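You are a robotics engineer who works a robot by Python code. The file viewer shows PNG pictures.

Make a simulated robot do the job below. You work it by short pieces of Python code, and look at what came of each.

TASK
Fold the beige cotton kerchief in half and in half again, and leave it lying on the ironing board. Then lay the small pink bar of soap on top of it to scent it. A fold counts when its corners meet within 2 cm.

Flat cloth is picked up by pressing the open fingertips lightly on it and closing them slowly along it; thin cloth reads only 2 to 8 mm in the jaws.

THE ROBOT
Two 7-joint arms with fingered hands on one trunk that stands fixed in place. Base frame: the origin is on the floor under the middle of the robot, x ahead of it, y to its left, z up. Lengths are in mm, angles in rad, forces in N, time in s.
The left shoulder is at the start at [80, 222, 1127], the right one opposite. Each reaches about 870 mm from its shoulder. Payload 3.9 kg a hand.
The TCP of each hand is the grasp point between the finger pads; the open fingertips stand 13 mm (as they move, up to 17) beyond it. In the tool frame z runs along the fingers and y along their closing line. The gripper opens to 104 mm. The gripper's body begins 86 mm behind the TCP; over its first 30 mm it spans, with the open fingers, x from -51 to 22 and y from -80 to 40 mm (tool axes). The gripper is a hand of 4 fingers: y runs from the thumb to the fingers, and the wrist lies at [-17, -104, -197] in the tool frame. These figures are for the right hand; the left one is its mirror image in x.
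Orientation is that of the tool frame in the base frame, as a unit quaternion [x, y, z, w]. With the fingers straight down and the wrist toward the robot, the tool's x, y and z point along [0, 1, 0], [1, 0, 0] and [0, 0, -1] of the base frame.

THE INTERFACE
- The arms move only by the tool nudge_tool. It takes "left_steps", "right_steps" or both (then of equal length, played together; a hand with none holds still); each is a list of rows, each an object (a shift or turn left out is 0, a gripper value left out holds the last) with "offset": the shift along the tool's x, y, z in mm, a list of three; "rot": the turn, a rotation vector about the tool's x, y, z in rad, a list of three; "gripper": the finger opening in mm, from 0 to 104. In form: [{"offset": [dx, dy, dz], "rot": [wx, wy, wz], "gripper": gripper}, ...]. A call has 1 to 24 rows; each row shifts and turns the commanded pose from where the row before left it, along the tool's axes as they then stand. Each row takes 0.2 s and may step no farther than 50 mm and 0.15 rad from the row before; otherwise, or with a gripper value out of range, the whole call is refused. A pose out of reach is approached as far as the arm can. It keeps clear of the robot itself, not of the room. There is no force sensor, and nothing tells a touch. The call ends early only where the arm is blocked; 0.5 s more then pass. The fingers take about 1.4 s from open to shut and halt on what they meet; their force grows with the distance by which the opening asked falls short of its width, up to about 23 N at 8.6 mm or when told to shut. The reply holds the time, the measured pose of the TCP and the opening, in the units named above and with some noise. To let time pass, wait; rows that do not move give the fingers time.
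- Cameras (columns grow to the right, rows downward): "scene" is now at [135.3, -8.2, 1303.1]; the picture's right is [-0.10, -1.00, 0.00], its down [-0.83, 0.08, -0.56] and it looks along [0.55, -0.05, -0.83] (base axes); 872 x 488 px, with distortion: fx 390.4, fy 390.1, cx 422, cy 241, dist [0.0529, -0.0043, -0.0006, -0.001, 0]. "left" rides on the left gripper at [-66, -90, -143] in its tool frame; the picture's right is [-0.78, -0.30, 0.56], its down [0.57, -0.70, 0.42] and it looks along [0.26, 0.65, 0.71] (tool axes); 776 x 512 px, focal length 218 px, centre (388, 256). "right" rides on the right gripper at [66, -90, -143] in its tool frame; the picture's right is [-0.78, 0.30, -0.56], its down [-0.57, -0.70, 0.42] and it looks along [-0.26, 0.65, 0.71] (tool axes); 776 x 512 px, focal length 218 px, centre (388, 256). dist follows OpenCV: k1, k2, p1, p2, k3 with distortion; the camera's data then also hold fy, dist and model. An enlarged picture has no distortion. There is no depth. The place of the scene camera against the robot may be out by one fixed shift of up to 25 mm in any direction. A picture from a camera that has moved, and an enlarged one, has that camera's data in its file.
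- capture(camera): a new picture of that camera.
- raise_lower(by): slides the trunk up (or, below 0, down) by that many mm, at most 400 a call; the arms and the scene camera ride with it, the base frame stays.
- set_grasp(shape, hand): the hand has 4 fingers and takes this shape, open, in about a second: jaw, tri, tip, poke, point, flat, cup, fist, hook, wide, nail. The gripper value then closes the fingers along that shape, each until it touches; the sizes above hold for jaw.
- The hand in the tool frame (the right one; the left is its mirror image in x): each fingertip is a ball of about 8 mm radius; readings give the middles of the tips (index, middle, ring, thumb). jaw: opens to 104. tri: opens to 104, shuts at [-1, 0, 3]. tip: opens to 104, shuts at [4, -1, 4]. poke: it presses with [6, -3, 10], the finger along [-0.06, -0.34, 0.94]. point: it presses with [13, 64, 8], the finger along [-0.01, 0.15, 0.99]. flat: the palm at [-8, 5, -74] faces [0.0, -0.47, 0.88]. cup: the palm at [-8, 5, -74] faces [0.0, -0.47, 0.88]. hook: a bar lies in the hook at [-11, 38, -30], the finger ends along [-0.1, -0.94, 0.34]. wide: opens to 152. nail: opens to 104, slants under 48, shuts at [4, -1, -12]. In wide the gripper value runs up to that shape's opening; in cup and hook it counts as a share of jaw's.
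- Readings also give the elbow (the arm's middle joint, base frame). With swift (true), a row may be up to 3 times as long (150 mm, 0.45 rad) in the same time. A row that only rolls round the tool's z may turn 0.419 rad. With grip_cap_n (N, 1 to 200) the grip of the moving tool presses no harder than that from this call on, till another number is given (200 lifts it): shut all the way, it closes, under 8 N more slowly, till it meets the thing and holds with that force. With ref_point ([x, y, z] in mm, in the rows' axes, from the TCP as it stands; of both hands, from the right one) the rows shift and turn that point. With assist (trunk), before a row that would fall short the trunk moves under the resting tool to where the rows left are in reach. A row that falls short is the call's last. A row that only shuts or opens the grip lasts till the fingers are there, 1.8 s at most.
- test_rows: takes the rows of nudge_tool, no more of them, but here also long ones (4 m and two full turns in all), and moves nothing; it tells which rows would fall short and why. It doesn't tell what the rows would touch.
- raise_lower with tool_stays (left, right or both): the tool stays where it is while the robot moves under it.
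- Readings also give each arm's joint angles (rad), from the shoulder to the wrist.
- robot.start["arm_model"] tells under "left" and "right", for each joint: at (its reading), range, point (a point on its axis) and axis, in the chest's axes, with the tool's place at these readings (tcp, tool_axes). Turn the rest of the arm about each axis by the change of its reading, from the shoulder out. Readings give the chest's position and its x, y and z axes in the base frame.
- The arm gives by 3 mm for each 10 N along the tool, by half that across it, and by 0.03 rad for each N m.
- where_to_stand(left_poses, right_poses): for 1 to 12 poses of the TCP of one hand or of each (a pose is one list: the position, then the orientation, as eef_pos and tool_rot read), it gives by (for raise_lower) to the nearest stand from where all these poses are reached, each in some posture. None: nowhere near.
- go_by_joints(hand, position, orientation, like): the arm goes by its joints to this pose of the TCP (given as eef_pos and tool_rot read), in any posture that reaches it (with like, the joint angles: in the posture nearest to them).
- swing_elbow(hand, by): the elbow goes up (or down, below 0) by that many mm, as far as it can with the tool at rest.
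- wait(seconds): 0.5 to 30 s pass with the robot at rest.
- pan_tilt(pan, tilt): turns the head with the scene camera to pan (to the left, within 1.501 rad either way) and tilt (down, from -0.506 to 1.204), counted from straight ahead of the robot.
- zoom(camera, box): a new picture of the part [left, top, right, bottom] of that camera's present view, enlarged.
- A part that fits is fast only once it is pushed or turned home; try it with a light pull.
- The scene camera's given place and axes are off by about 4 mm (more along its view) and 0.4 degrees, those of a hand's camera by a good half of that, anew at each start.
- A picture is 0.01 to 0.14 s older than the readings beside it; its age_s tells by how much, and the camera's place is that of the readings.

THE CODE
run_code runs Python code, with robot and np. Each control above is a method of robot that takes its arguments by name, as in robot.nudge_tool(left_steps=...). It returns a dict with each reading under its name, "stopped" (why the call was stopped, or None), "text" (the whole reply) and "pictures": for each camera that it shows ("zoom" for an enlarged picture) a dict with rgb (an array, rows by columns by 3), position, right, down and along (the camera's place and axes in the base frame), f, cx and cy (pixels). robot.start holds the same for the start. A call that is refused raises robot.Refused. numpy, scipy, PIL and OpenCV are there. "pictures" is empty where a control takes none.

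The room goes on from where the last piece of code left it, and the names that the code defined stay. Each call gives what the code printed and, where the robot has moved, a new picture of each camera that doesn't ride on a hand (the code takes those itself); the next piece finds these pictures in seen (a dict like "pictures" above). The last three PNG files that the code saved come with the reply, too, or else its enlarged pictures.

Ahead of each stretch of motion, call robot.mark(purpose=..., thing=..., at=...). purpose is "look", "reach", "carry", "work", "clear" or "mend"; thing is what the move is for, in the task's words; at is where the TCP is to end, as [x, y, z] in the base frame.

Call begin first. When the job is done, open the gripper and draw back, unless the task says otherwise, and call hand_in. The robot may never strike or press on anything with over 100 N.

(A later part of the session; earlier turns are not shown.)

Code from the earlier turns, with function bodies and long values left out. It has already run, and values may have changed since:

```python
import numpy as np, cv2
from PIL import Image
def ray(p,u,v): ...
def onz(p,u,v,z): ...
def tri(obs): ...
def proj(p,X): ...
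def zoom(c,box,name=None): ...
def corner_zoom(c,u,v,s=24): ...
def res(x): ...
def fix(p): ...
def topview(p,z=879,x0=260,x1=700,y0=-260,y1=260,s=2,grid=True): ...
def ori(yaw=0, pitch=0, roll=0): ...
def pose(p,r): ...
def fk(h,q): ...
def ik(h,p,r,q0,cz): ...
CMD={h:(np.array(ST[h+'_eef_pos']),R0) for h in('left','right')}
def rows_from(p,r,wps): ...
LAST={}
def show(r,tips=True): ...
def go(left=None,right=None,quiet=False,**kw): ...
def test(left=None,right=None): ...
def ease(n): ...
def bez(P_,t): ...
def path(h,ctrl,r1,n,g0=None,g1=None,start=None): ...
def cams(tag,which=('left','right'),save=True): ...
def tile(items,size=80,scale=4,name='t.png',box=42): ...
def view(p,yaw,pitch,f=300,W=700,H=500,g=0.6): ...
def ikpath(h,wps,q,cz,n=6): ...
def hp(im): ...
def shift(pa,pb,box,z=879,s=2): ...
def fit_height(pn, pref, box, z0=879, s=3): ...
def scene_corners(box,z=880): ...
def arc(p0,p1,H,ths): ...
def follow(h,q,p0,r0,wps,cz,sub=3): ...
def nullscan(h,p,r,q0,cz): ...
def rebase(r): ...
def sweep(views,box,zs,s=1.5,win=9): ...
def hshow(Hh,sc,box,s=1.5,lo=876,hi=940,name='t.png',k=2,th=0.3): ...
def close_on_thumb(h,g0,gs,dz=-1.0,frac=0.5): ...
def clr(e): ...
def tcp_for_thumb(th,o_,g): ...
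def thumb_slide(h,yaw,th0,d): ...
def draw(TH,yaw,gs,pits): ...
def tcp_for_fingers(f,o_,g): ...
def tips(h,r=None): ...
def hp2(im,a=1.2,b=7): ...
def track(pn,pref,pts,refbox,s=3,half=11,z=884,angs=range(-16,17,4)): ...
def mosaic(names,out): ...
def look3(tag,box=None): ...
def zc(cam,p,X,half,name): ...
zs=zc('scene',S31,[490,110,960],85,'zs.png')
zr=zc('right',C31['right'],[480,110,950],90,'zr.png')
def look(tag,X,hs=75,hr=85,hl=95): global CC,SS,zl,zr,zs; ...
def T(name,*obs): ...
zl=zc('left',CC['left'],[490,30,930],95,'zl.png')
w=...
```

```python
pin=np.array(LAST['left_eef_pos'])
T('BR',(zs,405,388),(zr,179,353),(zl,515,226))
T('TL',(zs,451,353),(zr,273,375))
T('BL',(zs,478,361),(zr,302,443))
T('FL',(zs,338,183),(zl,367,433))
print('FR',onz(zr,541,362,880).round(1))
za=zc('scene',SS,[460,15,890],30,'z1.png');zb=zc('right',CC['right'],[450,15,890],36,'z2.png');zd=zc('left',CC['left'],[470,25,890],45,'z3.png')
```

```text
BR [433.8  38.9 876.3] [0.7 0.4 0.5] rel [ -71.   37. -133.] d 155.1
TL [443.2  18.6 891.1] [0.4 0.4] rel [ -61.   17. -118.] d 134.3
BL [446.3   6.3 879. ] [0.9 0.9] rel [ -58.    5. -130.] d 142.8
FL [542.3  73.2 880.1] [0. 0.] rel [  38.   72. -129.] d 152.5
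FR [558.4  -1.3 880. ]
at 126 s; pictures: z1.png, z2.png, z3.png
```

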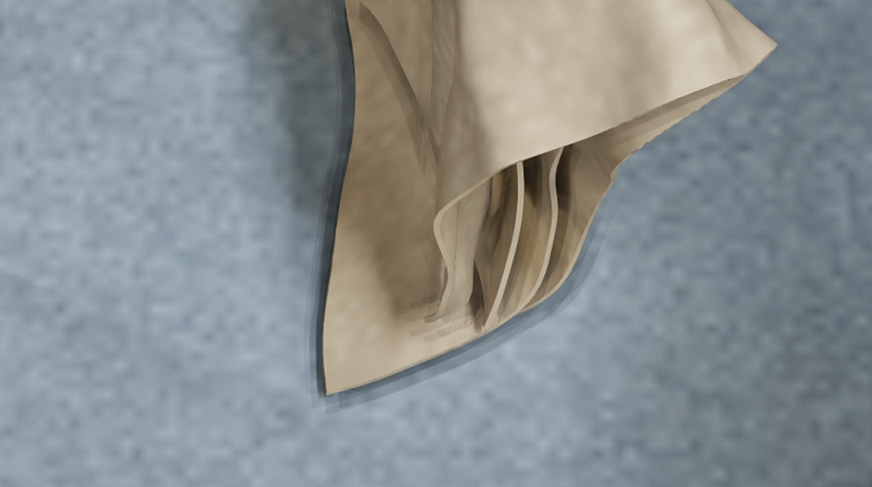

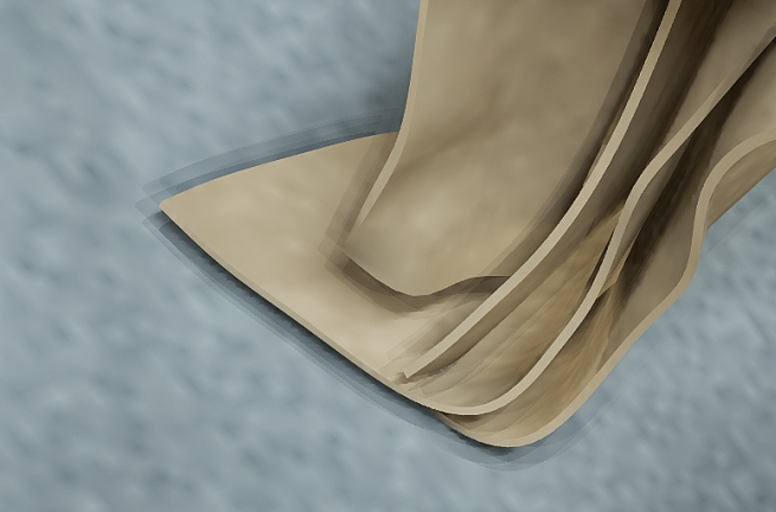

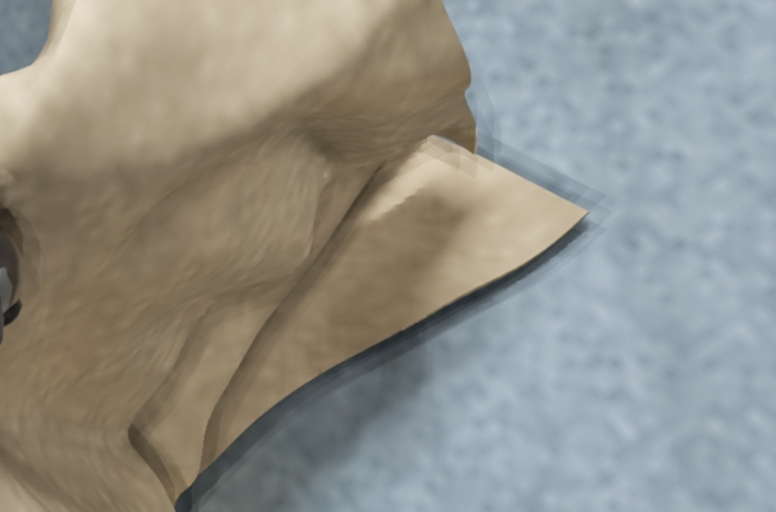

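```python
w=[([503.5,6,1016],ori(-96,-14,0),None),([502.5,12,1019],ori(-98,-14,0),None),([502,16,1019],ori(-99,-14,0),None)]
robot.mark(purpose='work',thing='beige cotton kerchief',at=[502,16,1019])
r=go(w,None)
look('36',[470,25,905],hs=50,hr=50,hl=70)
```

```text
t 127.4 stopped None
left [ 501.3   15.3 1019.1] err [-0.7 -0.7  0.1] rot err [-0.005  0.001  0.002] gap 7.7
   tips [[-8.7, 10.8, 3.8], [11.3, 10.0, 3.0], [30.0, 5.9, -0.2], [-1.4, -6.1, 0.7]] z [1012.9 1013.8 1017.9 1019.9]
right [ 347.6 -157.8  935.3] err [-0.4  0.2 -0.7] rot err [-0.001  0.    -0.003] gap 26.0
   tips [[8.9, 20.2, 4.0], [-11.3, 20.3, 4.0], [-30.6, 19.4, -0.3], [0.6, -21.2, 2.3]] z [925.4 928.1 935.1 938.1]
at 128 s; pictures: scene, zs.png, zr.png, zl.png
```

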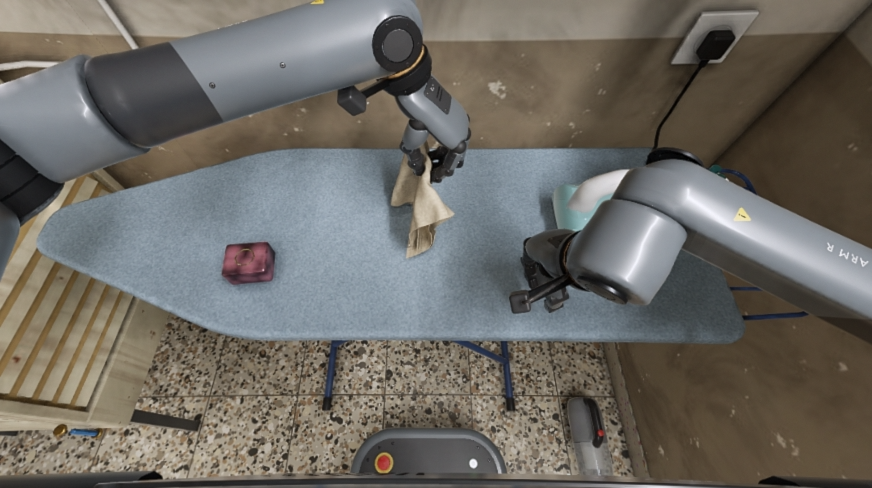

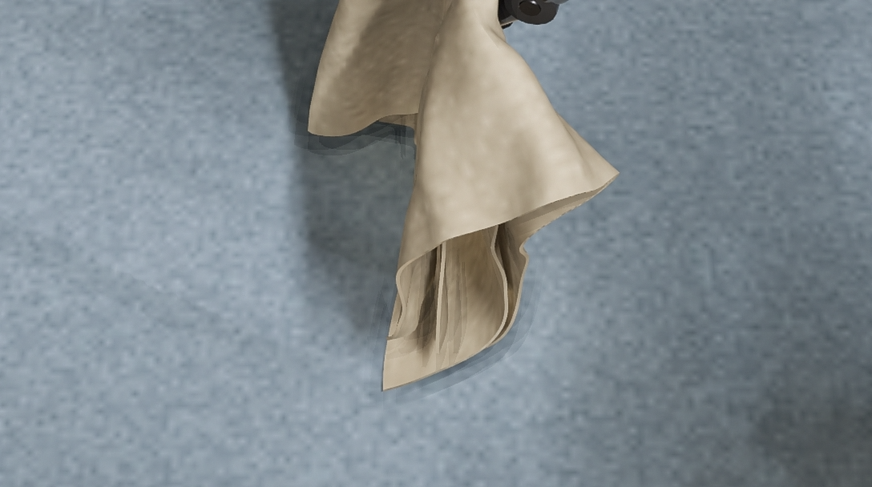

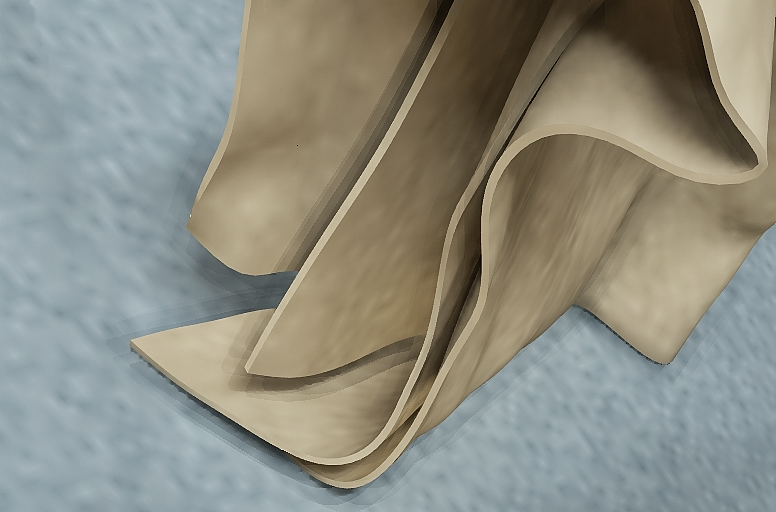

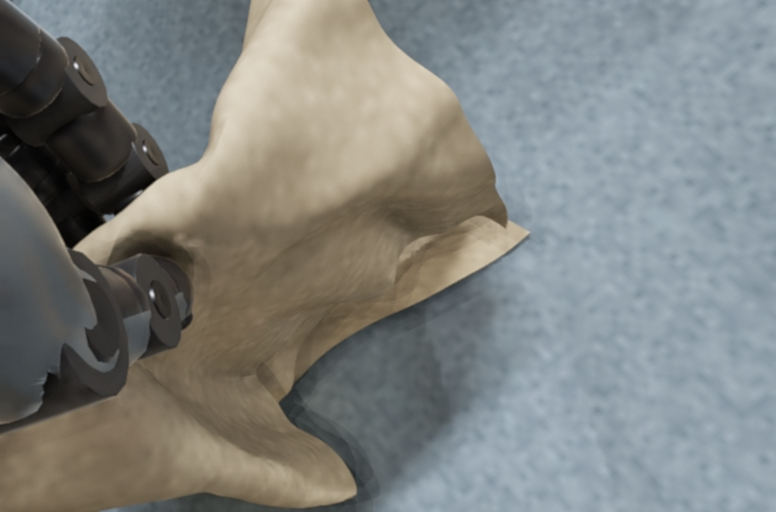

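```python
pin=np.array(LAST['left_eef_pos'])
T('BR',(zs,383,390),(zr,131,341),(zl,530,233))
T('BR2',(zs,383,390),(zr,131,341))
T('TL',(zs,388,338),(zr,189,226))
T('TL3',(zs,388,338),(zr,189,226),(zl,506,227))
T('BL',(zs,437,366),(zr,247,371))
T('FL',(zs,308,131),(zl,356,493))
print('FR',onz(zr,668,363,880).round(1),'BR',onz(zs,383,390,881).round(1),onz(zr,131,341,881).round(1),onz(zl,530,233,881).round(1))
```

```text
BR [431.4  43.5 874.5] [0.6 0.2 0.4] rel [ -70.   28. -145.] d 163.1
BR2 [432.1  44.  873.4] [0.3 0.3] rel [ -69.   29. -146.] d 163.8
TL [436.8  41.4 901.8] [0.2 0.2] rel [ -65.   26. -117.] d 136.4
TL3 [436.3  41.  902.5] [0.6 0.1 0.5] rel [ -65.   26. -117.] d 135.9
BL [435.1  24.3 889.4] [2.4 2.4] rel [ -66.    9. -130.] d 145.9
FL [533.   72.6 884.2] [0.5 0.5] rel [  32.   57. -135.] d 150.0
FR [559.1  -1.1 880. ] BR [427.8  43.7 881. ] [426.8  39.4 881. ] [431.7  43.8 881. ]
at 128 s; pictures: none, as the robot has not moved
```

```python
w=[([501,22,1016],ori(-99,-14,0),None),([501,29,1014],ori(-99,-14,0),None),([501,30,1011],ori(-99,-14,0),None),([501,27,1008],ori(-99,-14,0),None),
   ([499,17,1003],ori(-100,-14,0),None),([496,3,995],ori(-101,-14,0),None),([491,-15,982],ori(-102,-15,0),None)]
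robot.mark(purpose='work',thing='beige cotton kerchief',at=[491,-15,982])
r=go(w,None)
look('37',[470,15,900],hs=55,hr=55,hl=80)
```

```text
t 129.7 stopped None
left [491.3 -16.8 980.7] err [ 0.3 -1.8 -1.3] rot err [0.001 0.003 0.002] gap 7.7
   tips [[-8.7, 10.8, 3.8], [11.3, 10.0, 3.0], [30.0, 5.9, -0.2], [-1.4, -6.1, 0.7]] z [974.3 975.2 979.3 981.6]
right [ 347.7 -158.3  935.2] err [-0.3 -0.3 -0.8] rot err [-0.001  0.    -0.003] gap 26.0
   tips [[8.9, 20.2, 4.0], [-11.3, 20.3, 4.0], [-30.6, 19.4, -0.3], [0.6, -21.2, 2.3]] z [925.3 928.  935.  938. ]
at 130 s; pictures: scene, zs.png, zr.png, zl.png
```

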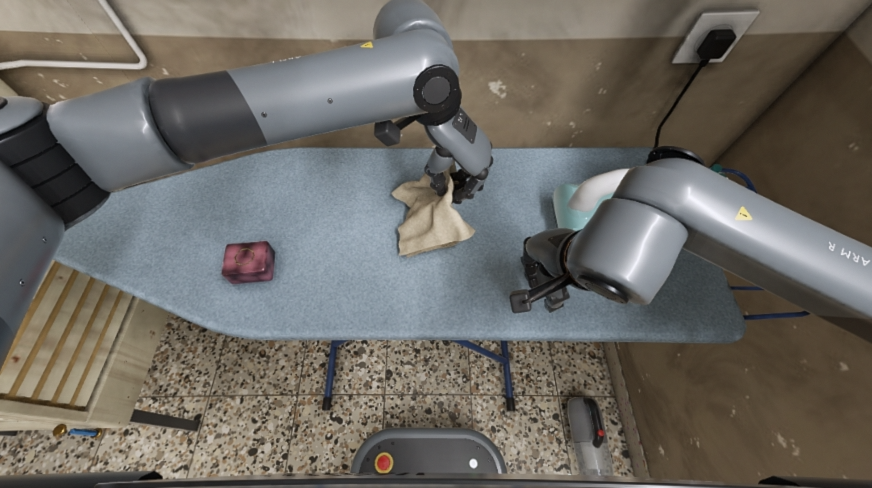

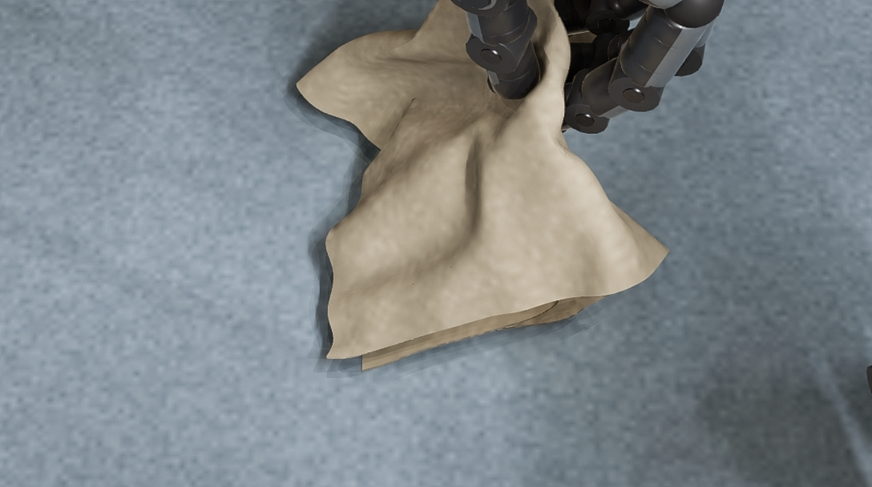

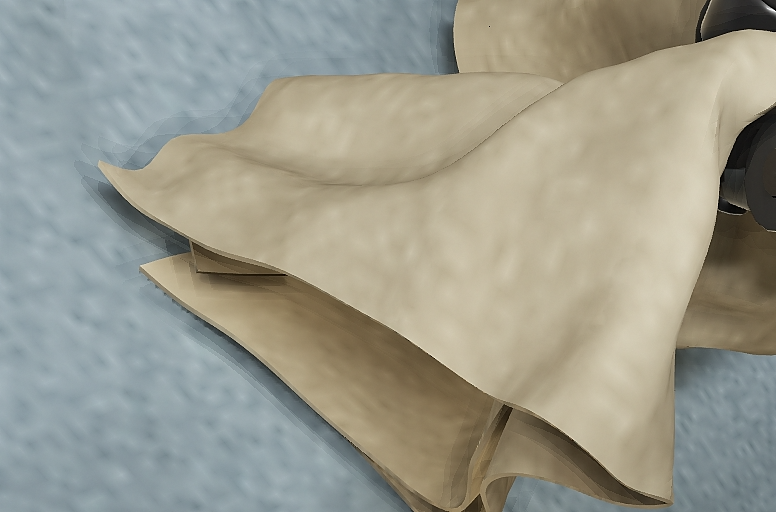

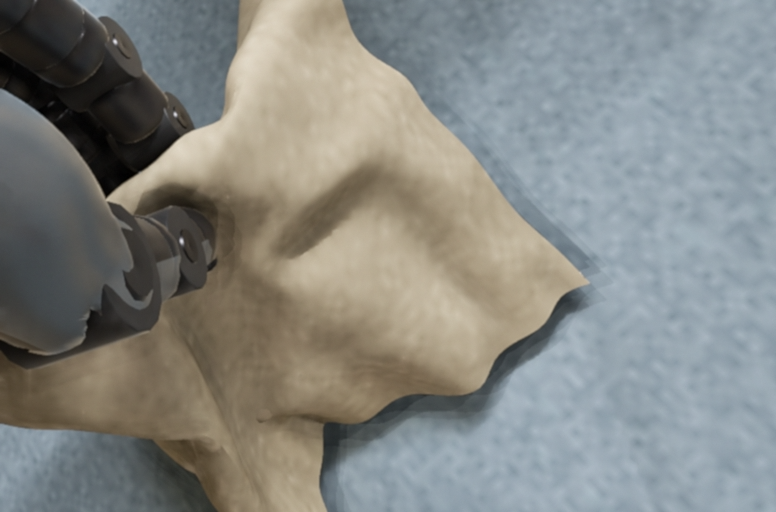

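```python
pin=np.array(LAST['left_eef_pos'])
T('BR',(zs,363,369),(zr,140,267))
T('TL',(zs,327,358),(zr,99,161))
T('TL3',(zs,327,358),(zr,99,161),(zl,590,283))
for z in (876,879,882): print('BL',z,onz(zr,196,271,z).round(1))
print('FL',onz(zs,296,85,882).round(1))
zb=zc('right',CC['right'],[435,35,885],26,'z2.png');za=zc('scene',SS,[438,40,885],20,'z1.png')
Image.fromarray(CC['right']['rgb']).save('r.png')
```

```text
BR [432.9  43.6 873.4] [0.6 0.6] rel [ -58.   60. -107.] d 136.3
TL [431.6  56.4 885.6] [1.1 1.1] rel [-60.  73. -95.] d 134.0
TL3 [432.3  57.  884.6] [1.1 1.1 0.5] rel [-59.  74. -96.] d 134.8
BL 876 [442.9  38.1 876. ]
BL 879 [440.6  36.3 879. ]
BL 882 [438.2  34.6 882. ]
FL [559.1  73.5 882. ]
at 130 s; pictures: z2.png, z1.png, r.png
```

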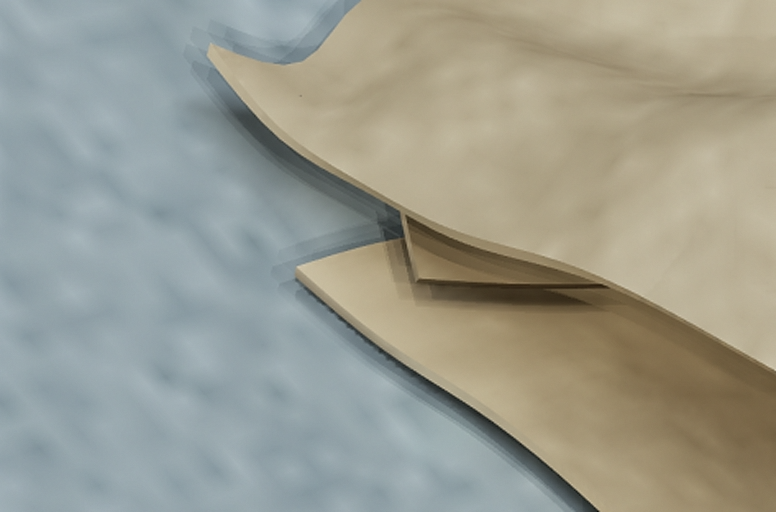

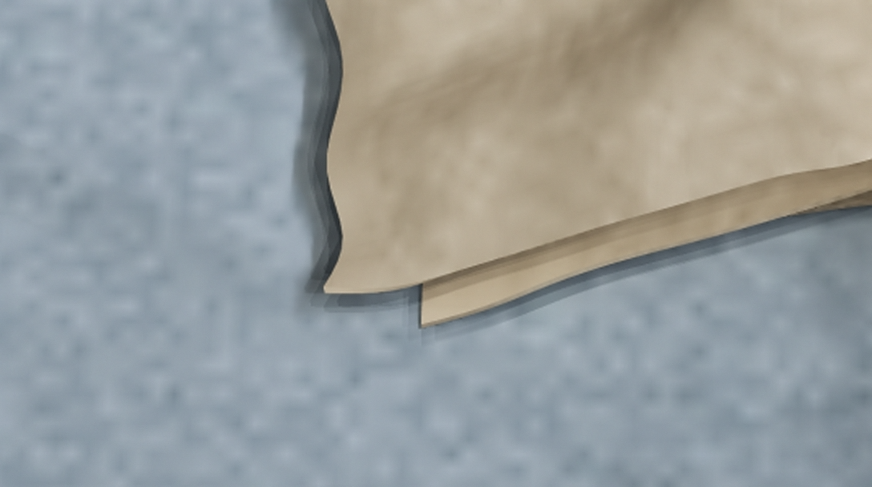

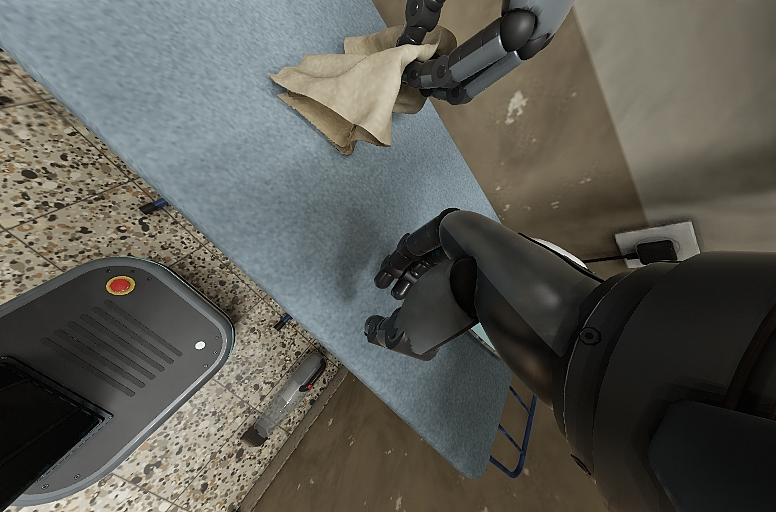

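```python
w=[([487,-27,973],ori(-103,-15,0),None),([480,-46,956],ori(-105,-16,0),None),([473,-64,937],ori(-107,-17,0),None),([467,-77,921],ori(-108,-18,0),None),([465,-81,915],ori(-108,-18,0),None)]
print(test(w,None))
robot.mark(purpose='work',thing='beige cotton kerchief',at=[465,-81,915])
r=go(w,None)
look('38',[480,-20,890],hs=65,hr=100,hl=120)
```

```text
every row is in reach
left fingertips at the last pose, as now bent (base frame): [[456.0, -89.0, 908.0], [474.0, -94.0, 909.0], [493.0, -98.0, 913.0], [467.0, -77.0, 916.0]]
t 131.1 stopped None
left [466.4 -82.1 914.4] err [ 1.4 -1.1 -0.6] rot err [ 0.004 -0.006  0.   ] gap 7.7
   tips [[-7.8, 10.8, 2.6], [11.3, 10.0, 3.0], [30.0, 5.9, -0.2], [-1.4, -6.1, 0.7]] z [908.5 908.5 912.9 915.6]
right [ 347.6 -158.   935.3] err [-0.4  0.  -0.7] rot err [-0.001  0.    -0.003] gap 26.0
   tips [[8.9, 20.2, 4.0], [-11.3, 20.3, 4.0], [-30.6, 19.4, -0.3], [0.6, -21.2, 2.3]] z [925.4 928.1 935.1 938.1]
at 131 s; pictures: scene, zs.png, zr.png, zl.png
```

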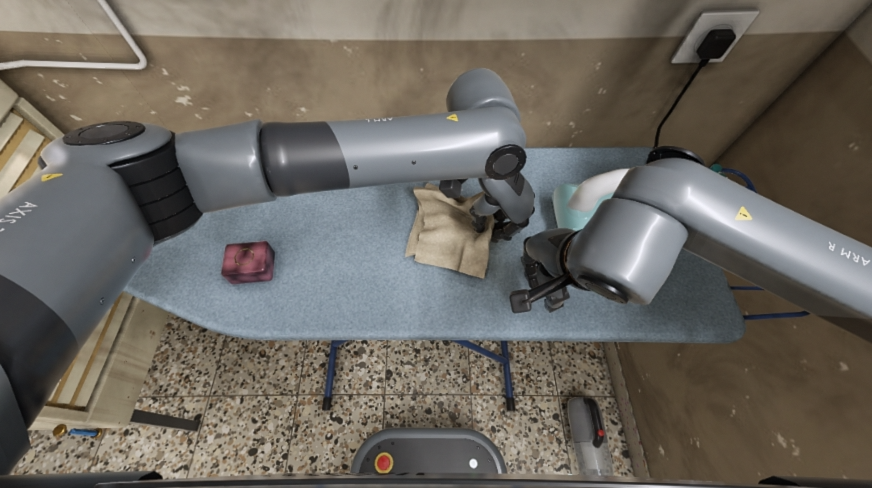

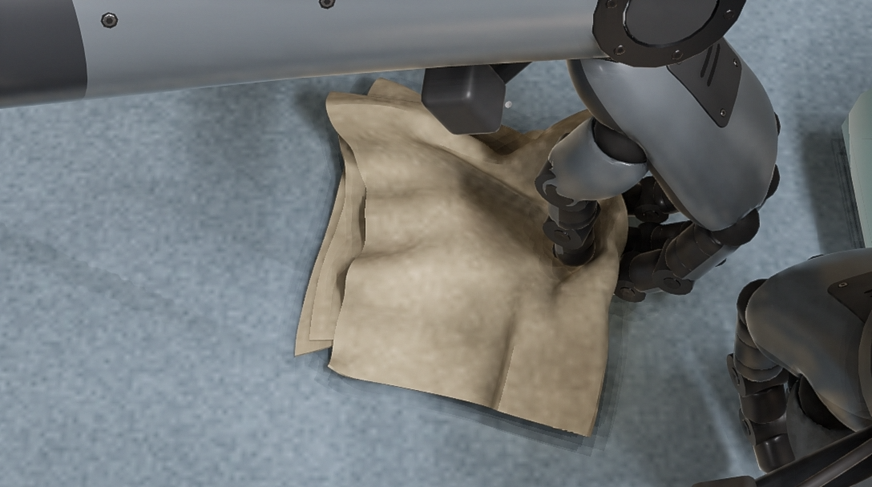

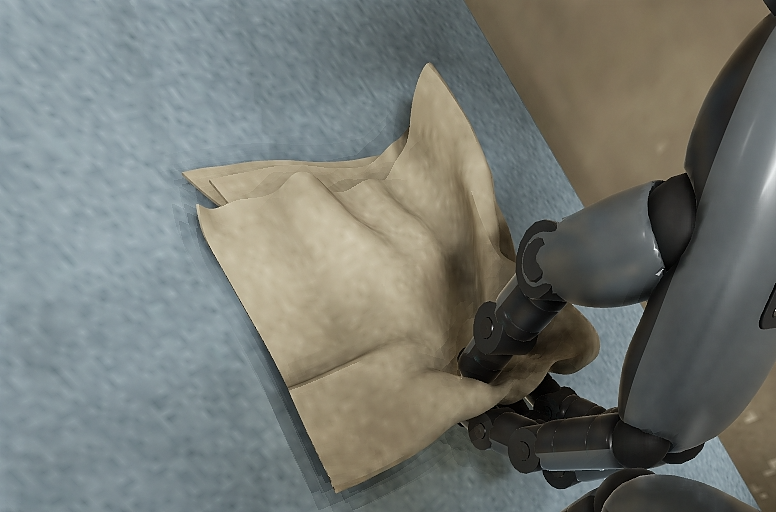

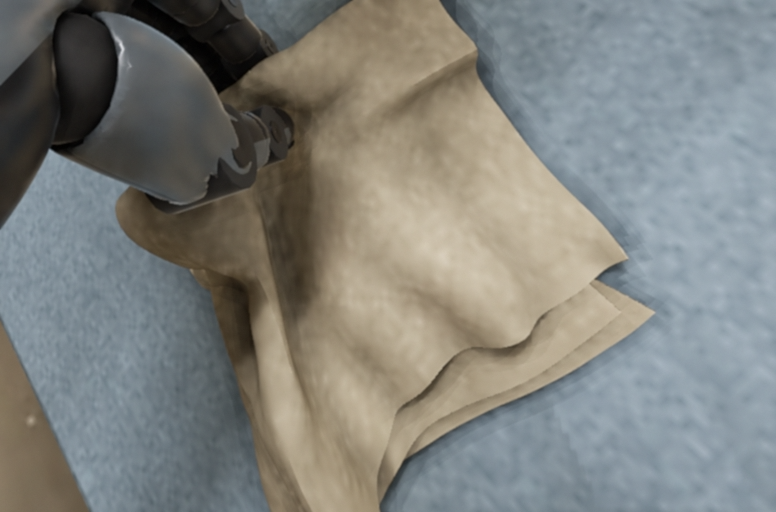

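```python
pin=np.array(LAST['left_eef_pos'])
T('BR',(zs,294,355),(zr,182,172),(zl,655,312))
T('BL',(zs,309,340),(zr,208,181),(zl,620,311))
T('TL',(zs,328,366),(zr,196,205),(zl,628,259))
T('FL',(zs,327,94),(zr,429,63))
print('FR',onz(zs,380,78,884).round(1))
T('nearfold',(zs,589,436),(zr,336,492))
Image.fromarray(topview(zs,882,360,620,-160,100,3)).save('top.png')
Image.fromarray(CC['left']['rgb']).save('l.png')
za=zc('left',CC['left'],[550,15,885],55,'z1.png')
```

```text
BR [433.7  47.  872.1] [1.  0.9 1.3] rel [-33. 129. -42.] d 139.7
BL [440.7  40.6 873. ] [1.2 1.  1.3] rel [-26. 123. -41.] d 132.0
TL [425.4  31.6 877.4] [1.  0.8 1.2] rel [-41. 114. -37.] d 126.4
FL [546.4  32.8 914.2] [1.7 1.7] rel [ 80. 115.  -0.] d 140.0
FR [581.2   6.5 884. ]
nearfold [395.2 -83.3 870.1] [0. 0.] rel [-71.  -1. -44.] d 83.8
at 131 s; pictures: top.png, l.png, z1.png
```

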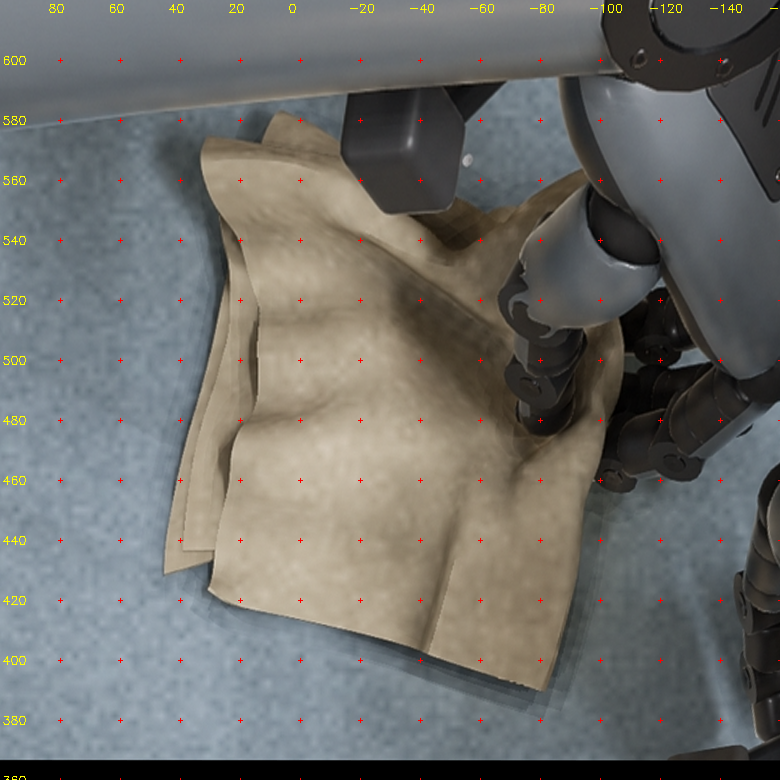

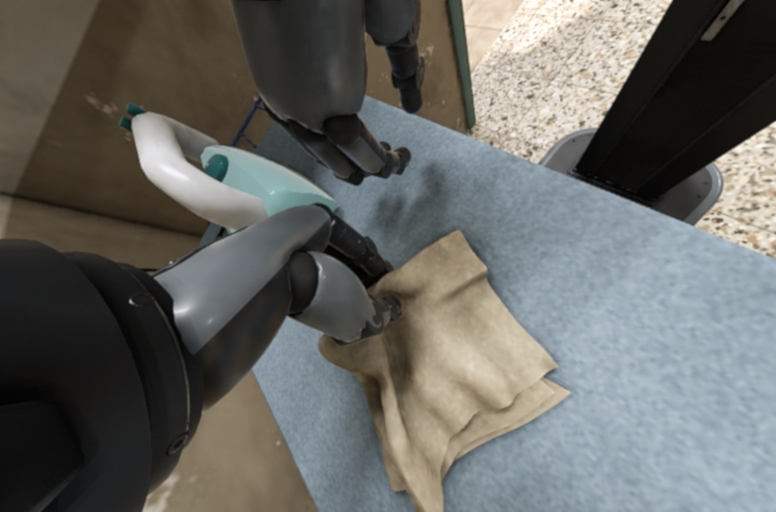

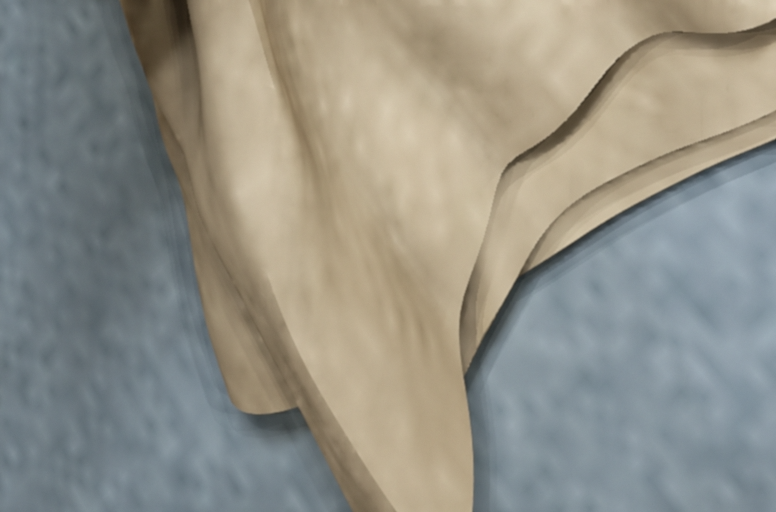

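```python
oE=ori(-114,-18,0)
w=[([468,-80,909],ori(-111,-18,0),None),([472,-78,904],oE,None),([473,-78,903],oE,None)]
robot.mark(purpose='work',thing='beige cotton kerchief',at=[473,-78,903])
r=go(w,None)
look('39',[480,-20,890],hs=65,hr=100,hl=120)
pin=np.array(LAST['left_eef_pos'])
```

```text
t 132.3 stopped None
left [475.6 -79.9 903.5] err [ 2.6 -1.9  0.5] rot err [-0.001 -0.005 -0.   ] gap 7.7
   tips [[-8.6, 10.4, 4.0], [11.3, 10.0, 3.0], [30.0, 5.9, -0.2], [-1.4, -6.1, 0.7]] z [896.4 897.6 902.  904.7]
right [ 347.5 -157.9  935.3] err [-0.5  0.1 -0.7] rot err [-0.001  0.    -0.003] gap 26.0
   tips [[8.9, 20.2, 4.0], [-11.3, 20.3, 4.0], [-30.6, 19.4, -0.3], [0.6, -21.2, 2.3]] z [925.4 928.1 935.1 938.1]
at 132 s; pictures: scene, zs.png, zr.png, zl.png
```

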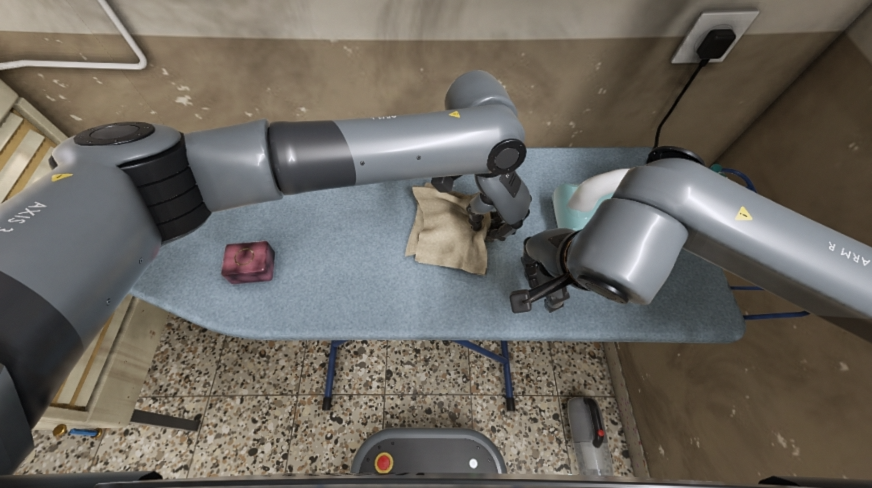

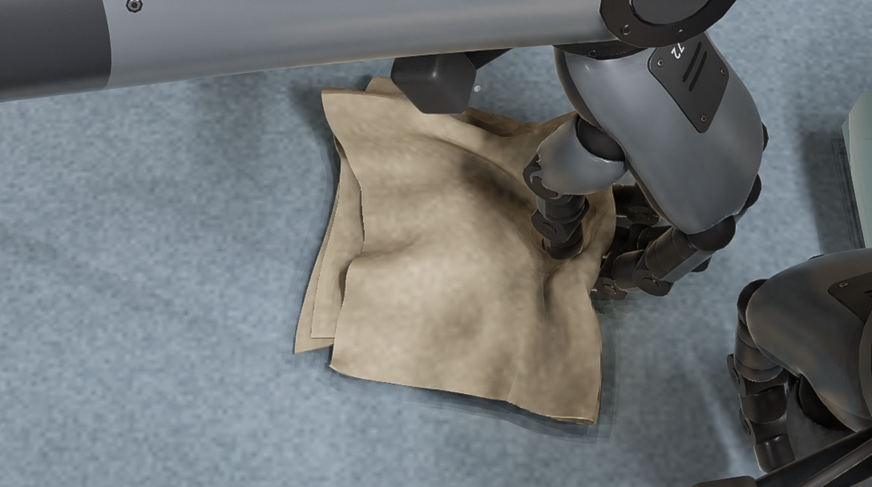

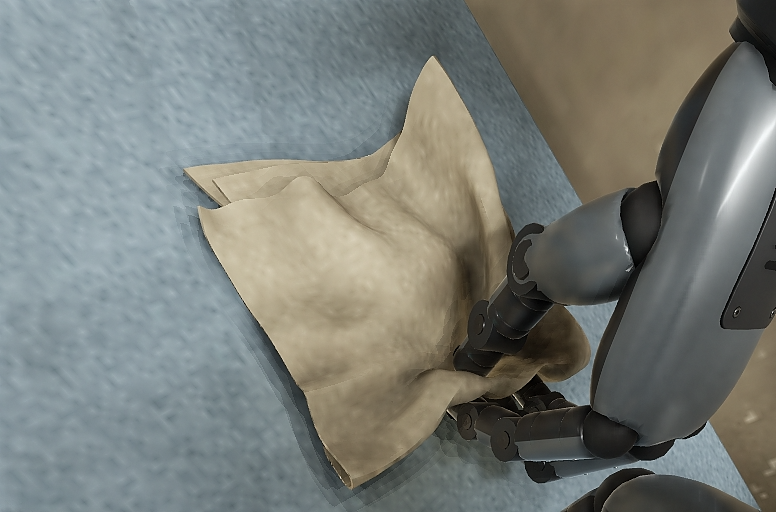

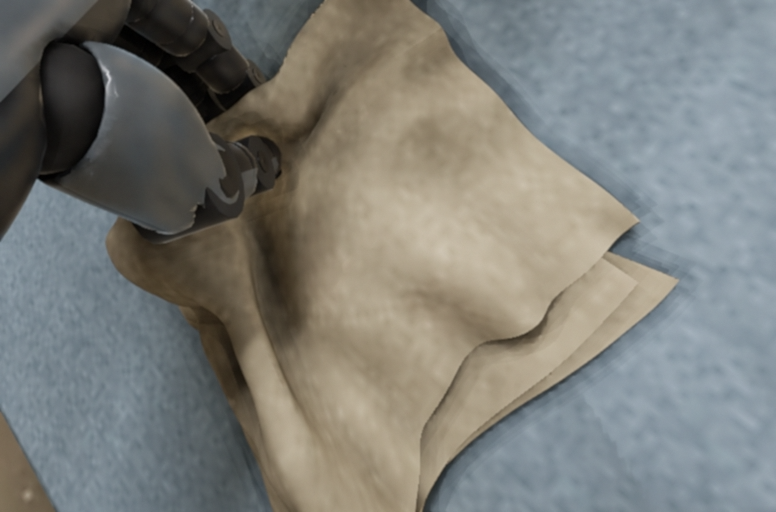

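```python
w=[([473,-78,904],oE,20),([473,-79,907],oE,32),([474,-80,916],oE,38),([477,-79,935],ori(-113,-14,0),40),([482,-76,955],ori(-112,-9,0),40),([486,-73,965],ori(-112,-6,0),40)]
robot.mark(purpose='clear',thing='beige cotton kerchief',at=[486,-73,965])
r=go(w,None)
look('40',[485,-30,890],hs=65,hr=100,hl=110)
```

```text
t 134.2 stopped None
left [485.4 -72.5 964.5] err [-0.6  0.5 -0.5] rot err [-0.002 -0.008  0.003] gap 38.8
   tips [[-8.8, 28.4, 3.5], [11.0, 27.2, 3.6], [32.7, 28.4, -0.2], [-0.1, -28.4, 3.6]] z [958.  958.1 962.  963.9]
right [ 347.6 -158.1  935.2] err [-0.4 -0.1 -0.8] rot err [-0.001  0.    -0.003] gap 26.0
   tips [[8.9, 20.2, 4.0], [-11.3, 20.3, 4.0], [-30.6, 19.4, -0.3], [0.6, -21.2, 2.3]] z [925.3 928.  935.  938. ]
at 134 s; pictures: scene, zs.png, zr.png, zl.png
```

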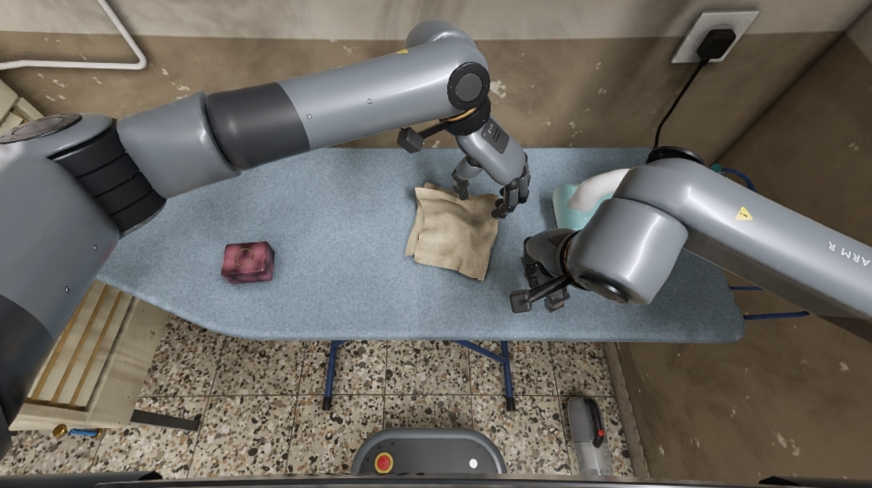

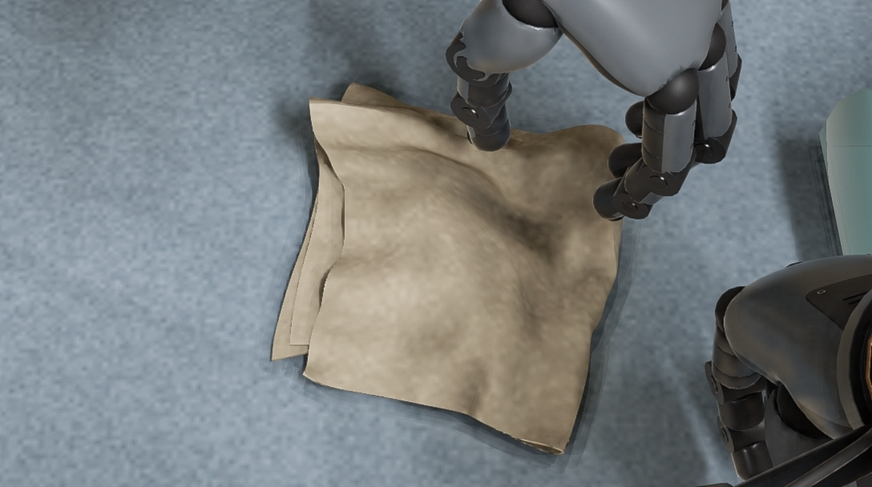

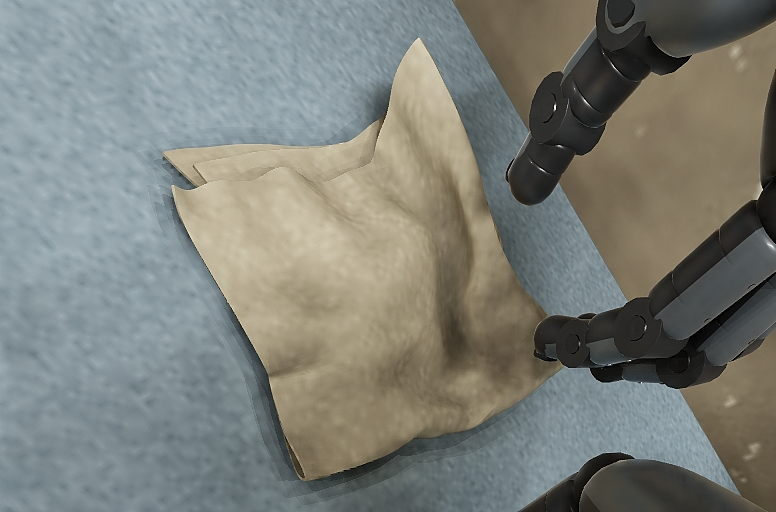

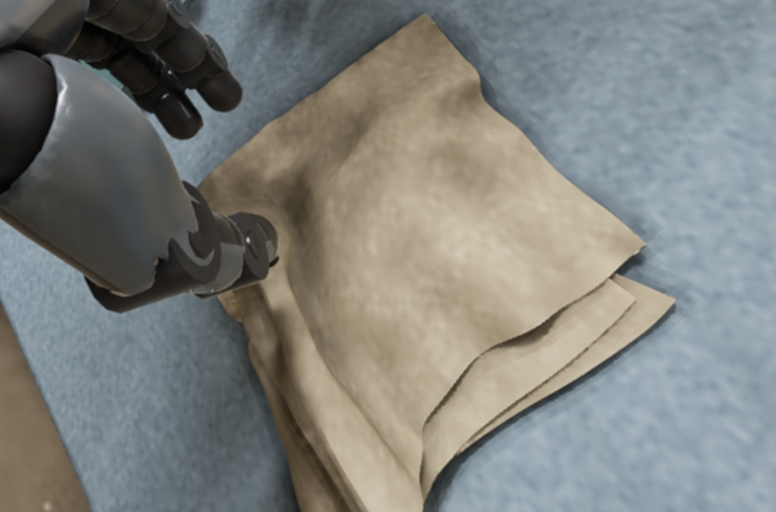

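```python
pin=np.array(LAST['left_eef_pos'])
T('BR',(zs,271,360),(zr,162,152),(zl,676,299))
T('BL',(zs,290,344),(zr,192,162),(zl,636,300))
T('TL',(zs,303,374),(zr,172,185),(zl,646,246))
T('FL',(zs,309,100),(zr,418,37))
T('nearfold',(zs,563,455),(zr,305,480),(zl,426,14))
T('pleat',(zs,470,414),(zr,269,376),(zl,480,80))
T('wave',(zs,328,268),(zr,282,167),(zl,485,350))
Image.fromarray(topview(zs,882,360,620,-160,100,3)).save('top.png')
za=zc('left',CC['left'],[550,-30,885],85,'z1.png')
Image.fromarray(CC['left']['rgb']).save('l.png')
```

```text
BR [433.1  45.9 874.6] [0.8 0.7 0.6] rel [-52. 118. -90.] d 157.6
BL [440.7  38.  876.1] [0.5 1.1 0.6] rel [-45. 111. -88.] d 148.5
TL [423.7  31.4 879.4] [0.7 0.7 0.6] rel [-62. 104. -85.] d 147.8
FL [541.4  29.9 922.8] [0.7 0.7] rel [ 56. 102. -42.] d 123.9
nearfold [384.7 -81.6 881.7] [2.2 0.7 1.9] rel [-101.   -9.  -83.] d 130.7
pleat [401.4 -42.9 884.3] [2.7 1.4 1.9] rel [-84.  30. -80.] d 119.9
wave [483.8  20.5 874.3] [1.5 8.2 9.3] rel [ -2.  93. -90.] d 129.6
at 134 s; pictures: top.png, z1.png, l.png
```

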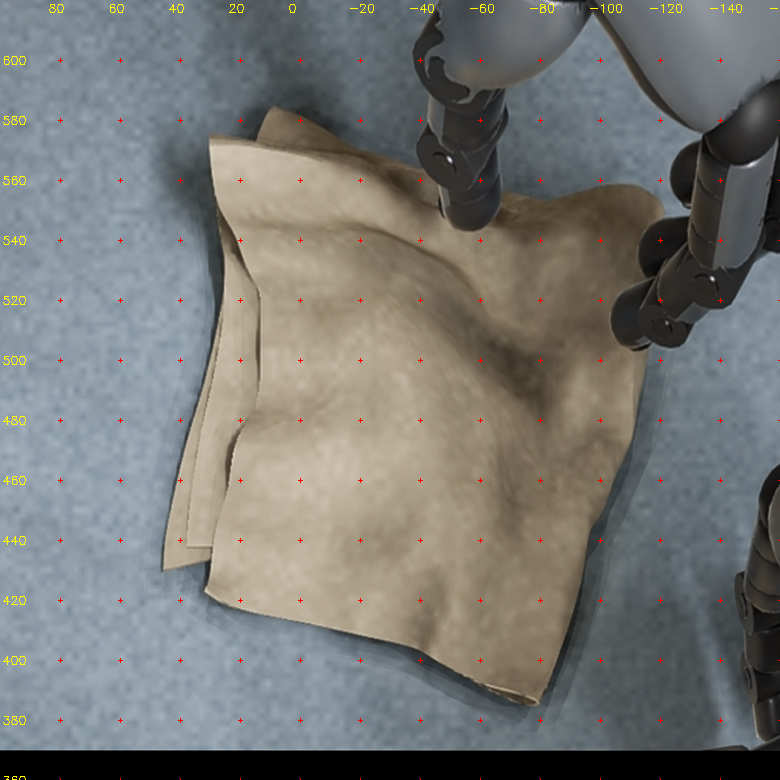

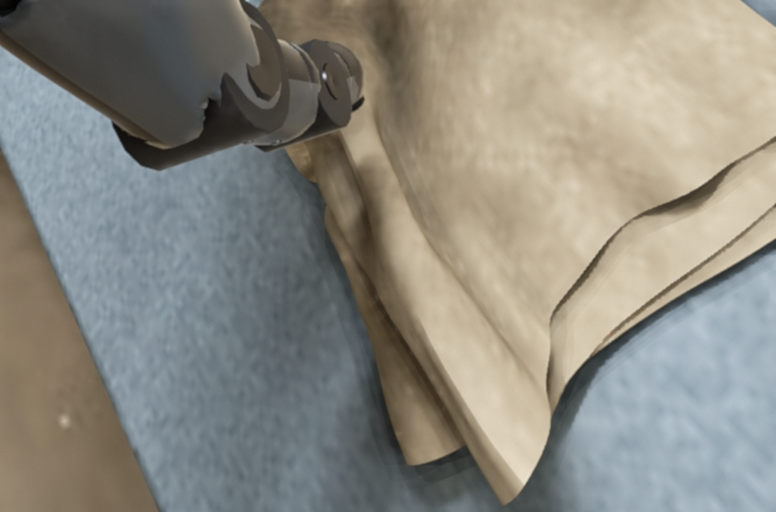

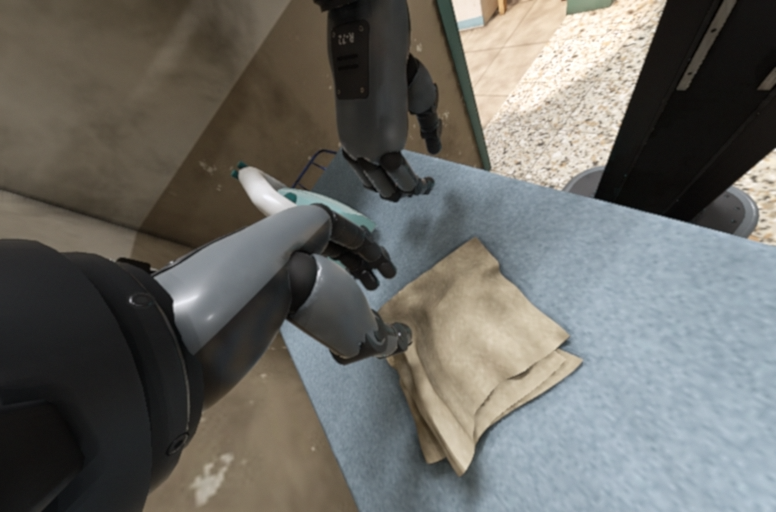

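```python
T('FL',(zs,309,100),(zr,418,37),(za,508,505))
T('FL sl',(zs,309,100),(za,508,505))
T('FR',(zs,352,83),(za,408,463))
# plane sweep for a height map with three views
def gray(p):
    g=cv2.cvtColor(p['rgb'],cv2.COLOR_RGB2GRAY).astype(np.float32);return g
def sweep(views,zs_,x0,x1,y0,y1,s=1.5,win=21):
    sc=[]
    for z in zs_:
        ims=[]
        for p in views:
            g=cv2.cvtColor(topview(p,z,x0,x1,y0,y1,s,grid=False),cv2.COLOR_RGB2GRAY).astype(np.float32)
            g=cv2.GaussianBlur(g,(0,0),1.5)-cv2.GaussianBlur(g,(0,0),6)
            ims.append(g)
        tot=0
        for i in range(len(ims)):
            for j in range(i):
                a,b=ims[i],ims[j];f=lambda m:cv2.GaussianBlur(m,(0,0),win/2)
                tot=tot+f(a*b)/np.sqrt(f(a*a)*f(b*b)+1e-6)
        sc.append(tot)
    sc=np.array(sc);return np.array(zs_)[sc.argmax(0)],sc.max(0)
zl2=zc('left',CC['left'],[485,-30,890],125,None)
H,Q=sweep([zs,zr,zl2],np.arange(866,930,1.5),380,600,-130,60)
for x in range(580,380,-20):
    print(x,' '.join(f'{H[int((600-x)*1.5),int((60-y)*1.5)]-873:4.0f}({Q[int((600-x)*1.5),int((60-y)*1.5)]:.1f})' for y in range(40,-130,-20)))
```

```text
FL [547.9  30.4 919. ] [2.4 2.8 3.7] rel [ 62. 103. -46.] d 128.7
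FL sl [564.4  29.9 893.9] [0.1 0.1] rel [ 79. 102. -71.] d 147.3
FR [596.4   7.5 867.2] [1.6 1.6] rel [111.  80. -97.] d 167.9
580   52(0.2)   11(0.7)   22(0.4)   24(0.8)   -7(1.0)   35(0.2)   17(0.4)   18(1.0)   24(0.5)
560    8(0.6)   -7(0.4)   24(0.4)   36(0.8)   -2(1.4)   22(0.7)   48(0.3)   18(0.3)   -7(0.4)
540   17(0.9)   47(1.4)   46(1.2)   34(1.7)   29(0.6)   41(0.6)   32(0.2)   28(0.6)   14(0.3)
520    6(1.6)    8(1.8)   11(1.4)   35(1.9)   32(1.5)   22(1.3)   26(0.9)   40(0.6)   40(0.6)
500    4(2.1)    6(2.0)   10(1.7)   20(1.8)    8(1.4)    8(2.1)    4(1.7)   -7(0.6)   -7(0.8)
480    4(2.3)    8(1.5)   10(1.5)   20(1.4)   23(1.3)   16(1.5)   14(1.9)   23(1.1)   -6(1.2)
460    4(2.2)   11(1.6)   12(1.6)   20(1.6)   24(1.7)   26(1.1)   17(0.6)   -4(0.9)   -7(1.2)
440    2(1.7)    5(2.0)    5(1.8)    8(1.8)   20(1.6)   24(1.7)   22(1.5)   -7(1.0)   18(0.6)
420    4(1.2)    2(1.8)   -1(2.1)    2(2.1)    2(1.3)   18(1.1)   18(1.0)   18(1.1)   32(0.9)
400   -2(1.5)   -1(1.5)   -1(1.7)    4(2.1)    2(2.1)    6(2.4)   12(0.5)   16(0.7)   52(0.5)
at 134 s; pictures: 406_zoom.png
```

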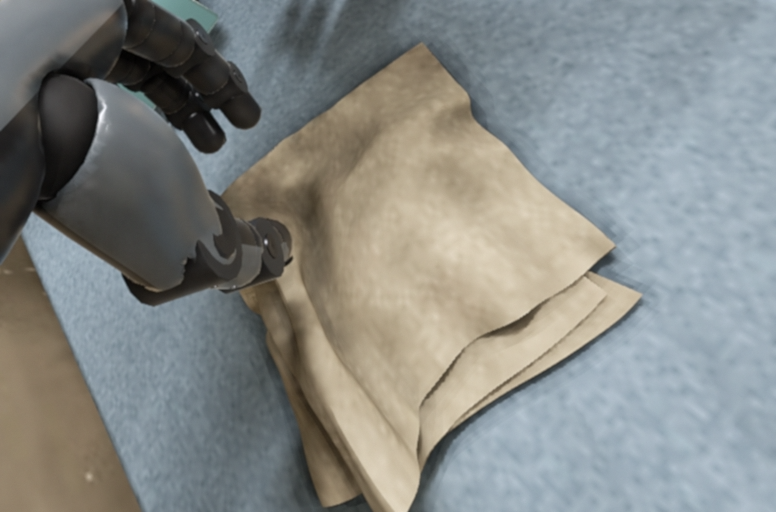

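```python
oF=ori(-12,-5,0)
w=path('left',[[505,-50,975],[534,5,972],[537,12,948]],oF,17,g0=40,g1=46)
print(test(w,None))
q=np.array(LAST['left_joint angles'])
w2=w+[([538,12,914],oF,None),([566,-6,901],ori(-20,-22,0),None)]
for (qq,e,el),x in list(zip(follow('left',q,*CMD['left'],w2,1285.5),w2))[::2]: print(np.round(x[0]),qq.round(2),np.round(e,1),el.round())
print(max(np.linalg.norm(x['rot']) for x in rows_from(*CMD['left'],w)))
```

```text
every row is in reach
left fingertips at the last pose, as now bent (base frame): [[563.0, -4.0, 942.0], [567.0, 16.0, 942.0], [572.0, 36.0, 946.0], [509.0, 17.0, 947.0]]
[488. -71. 966.] [ 1.06  0.55 -1.11  1.69  1.53 -1.2  -0.71] 0.0 [ 345.  301. 1186.]
[493. -64. 968.] [ 1.04  0.59 -1.11  1.74  1.46 -1.15 -0.55] 0.0 [ 339.  315. 1185.]
[500. -53. 970.] [ 1.    0.65 -1.11  1.81  1.33 -1.09 -0.31] 0.0 [ 331.  332. 1182.]
[510. -37. 970.] [ 0.95  0.7  -1.11  1.88  1.16 -1.06 -0.01] 0.0 [ 319.  350. 1176.]
[520. -20. 969.] [ 0.88  0.73 -1.1   1.94  0.95 -1.08  0.3 ] 0.0 [ 306.  361. 1166.]
[528.  -5. 964.] [ 0.82  0.73 -1.08  1.96  0.76 -1.14  0.6 ] 0.0 [ 295.  365. 1152.]
[533.   5. 958.] [ 0.78  0.7  -1.08  1.96  0.61 -1.23  0.84] 0.0 [ 288.  362. 1139.]
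[536.  10. 952.] [ 0.75  0.67 -1.08  1.95  0.51 -1.31  1.01] 0.0 [ 285.  355. 1129.]
[537.  12. 948.] [ 0.74  0.64 -1.08  1.93  0.45 -1.36  1.11] 0.0 [ 283.  349. 1122.]
[566  -6 901] [ 0.9   0.44 -1.09  1.5   0.81 -1.36  0.79] 0.0 [ 322.  285. 1137.]
0.14061353066968002
at 134 s; pictures: scene
```

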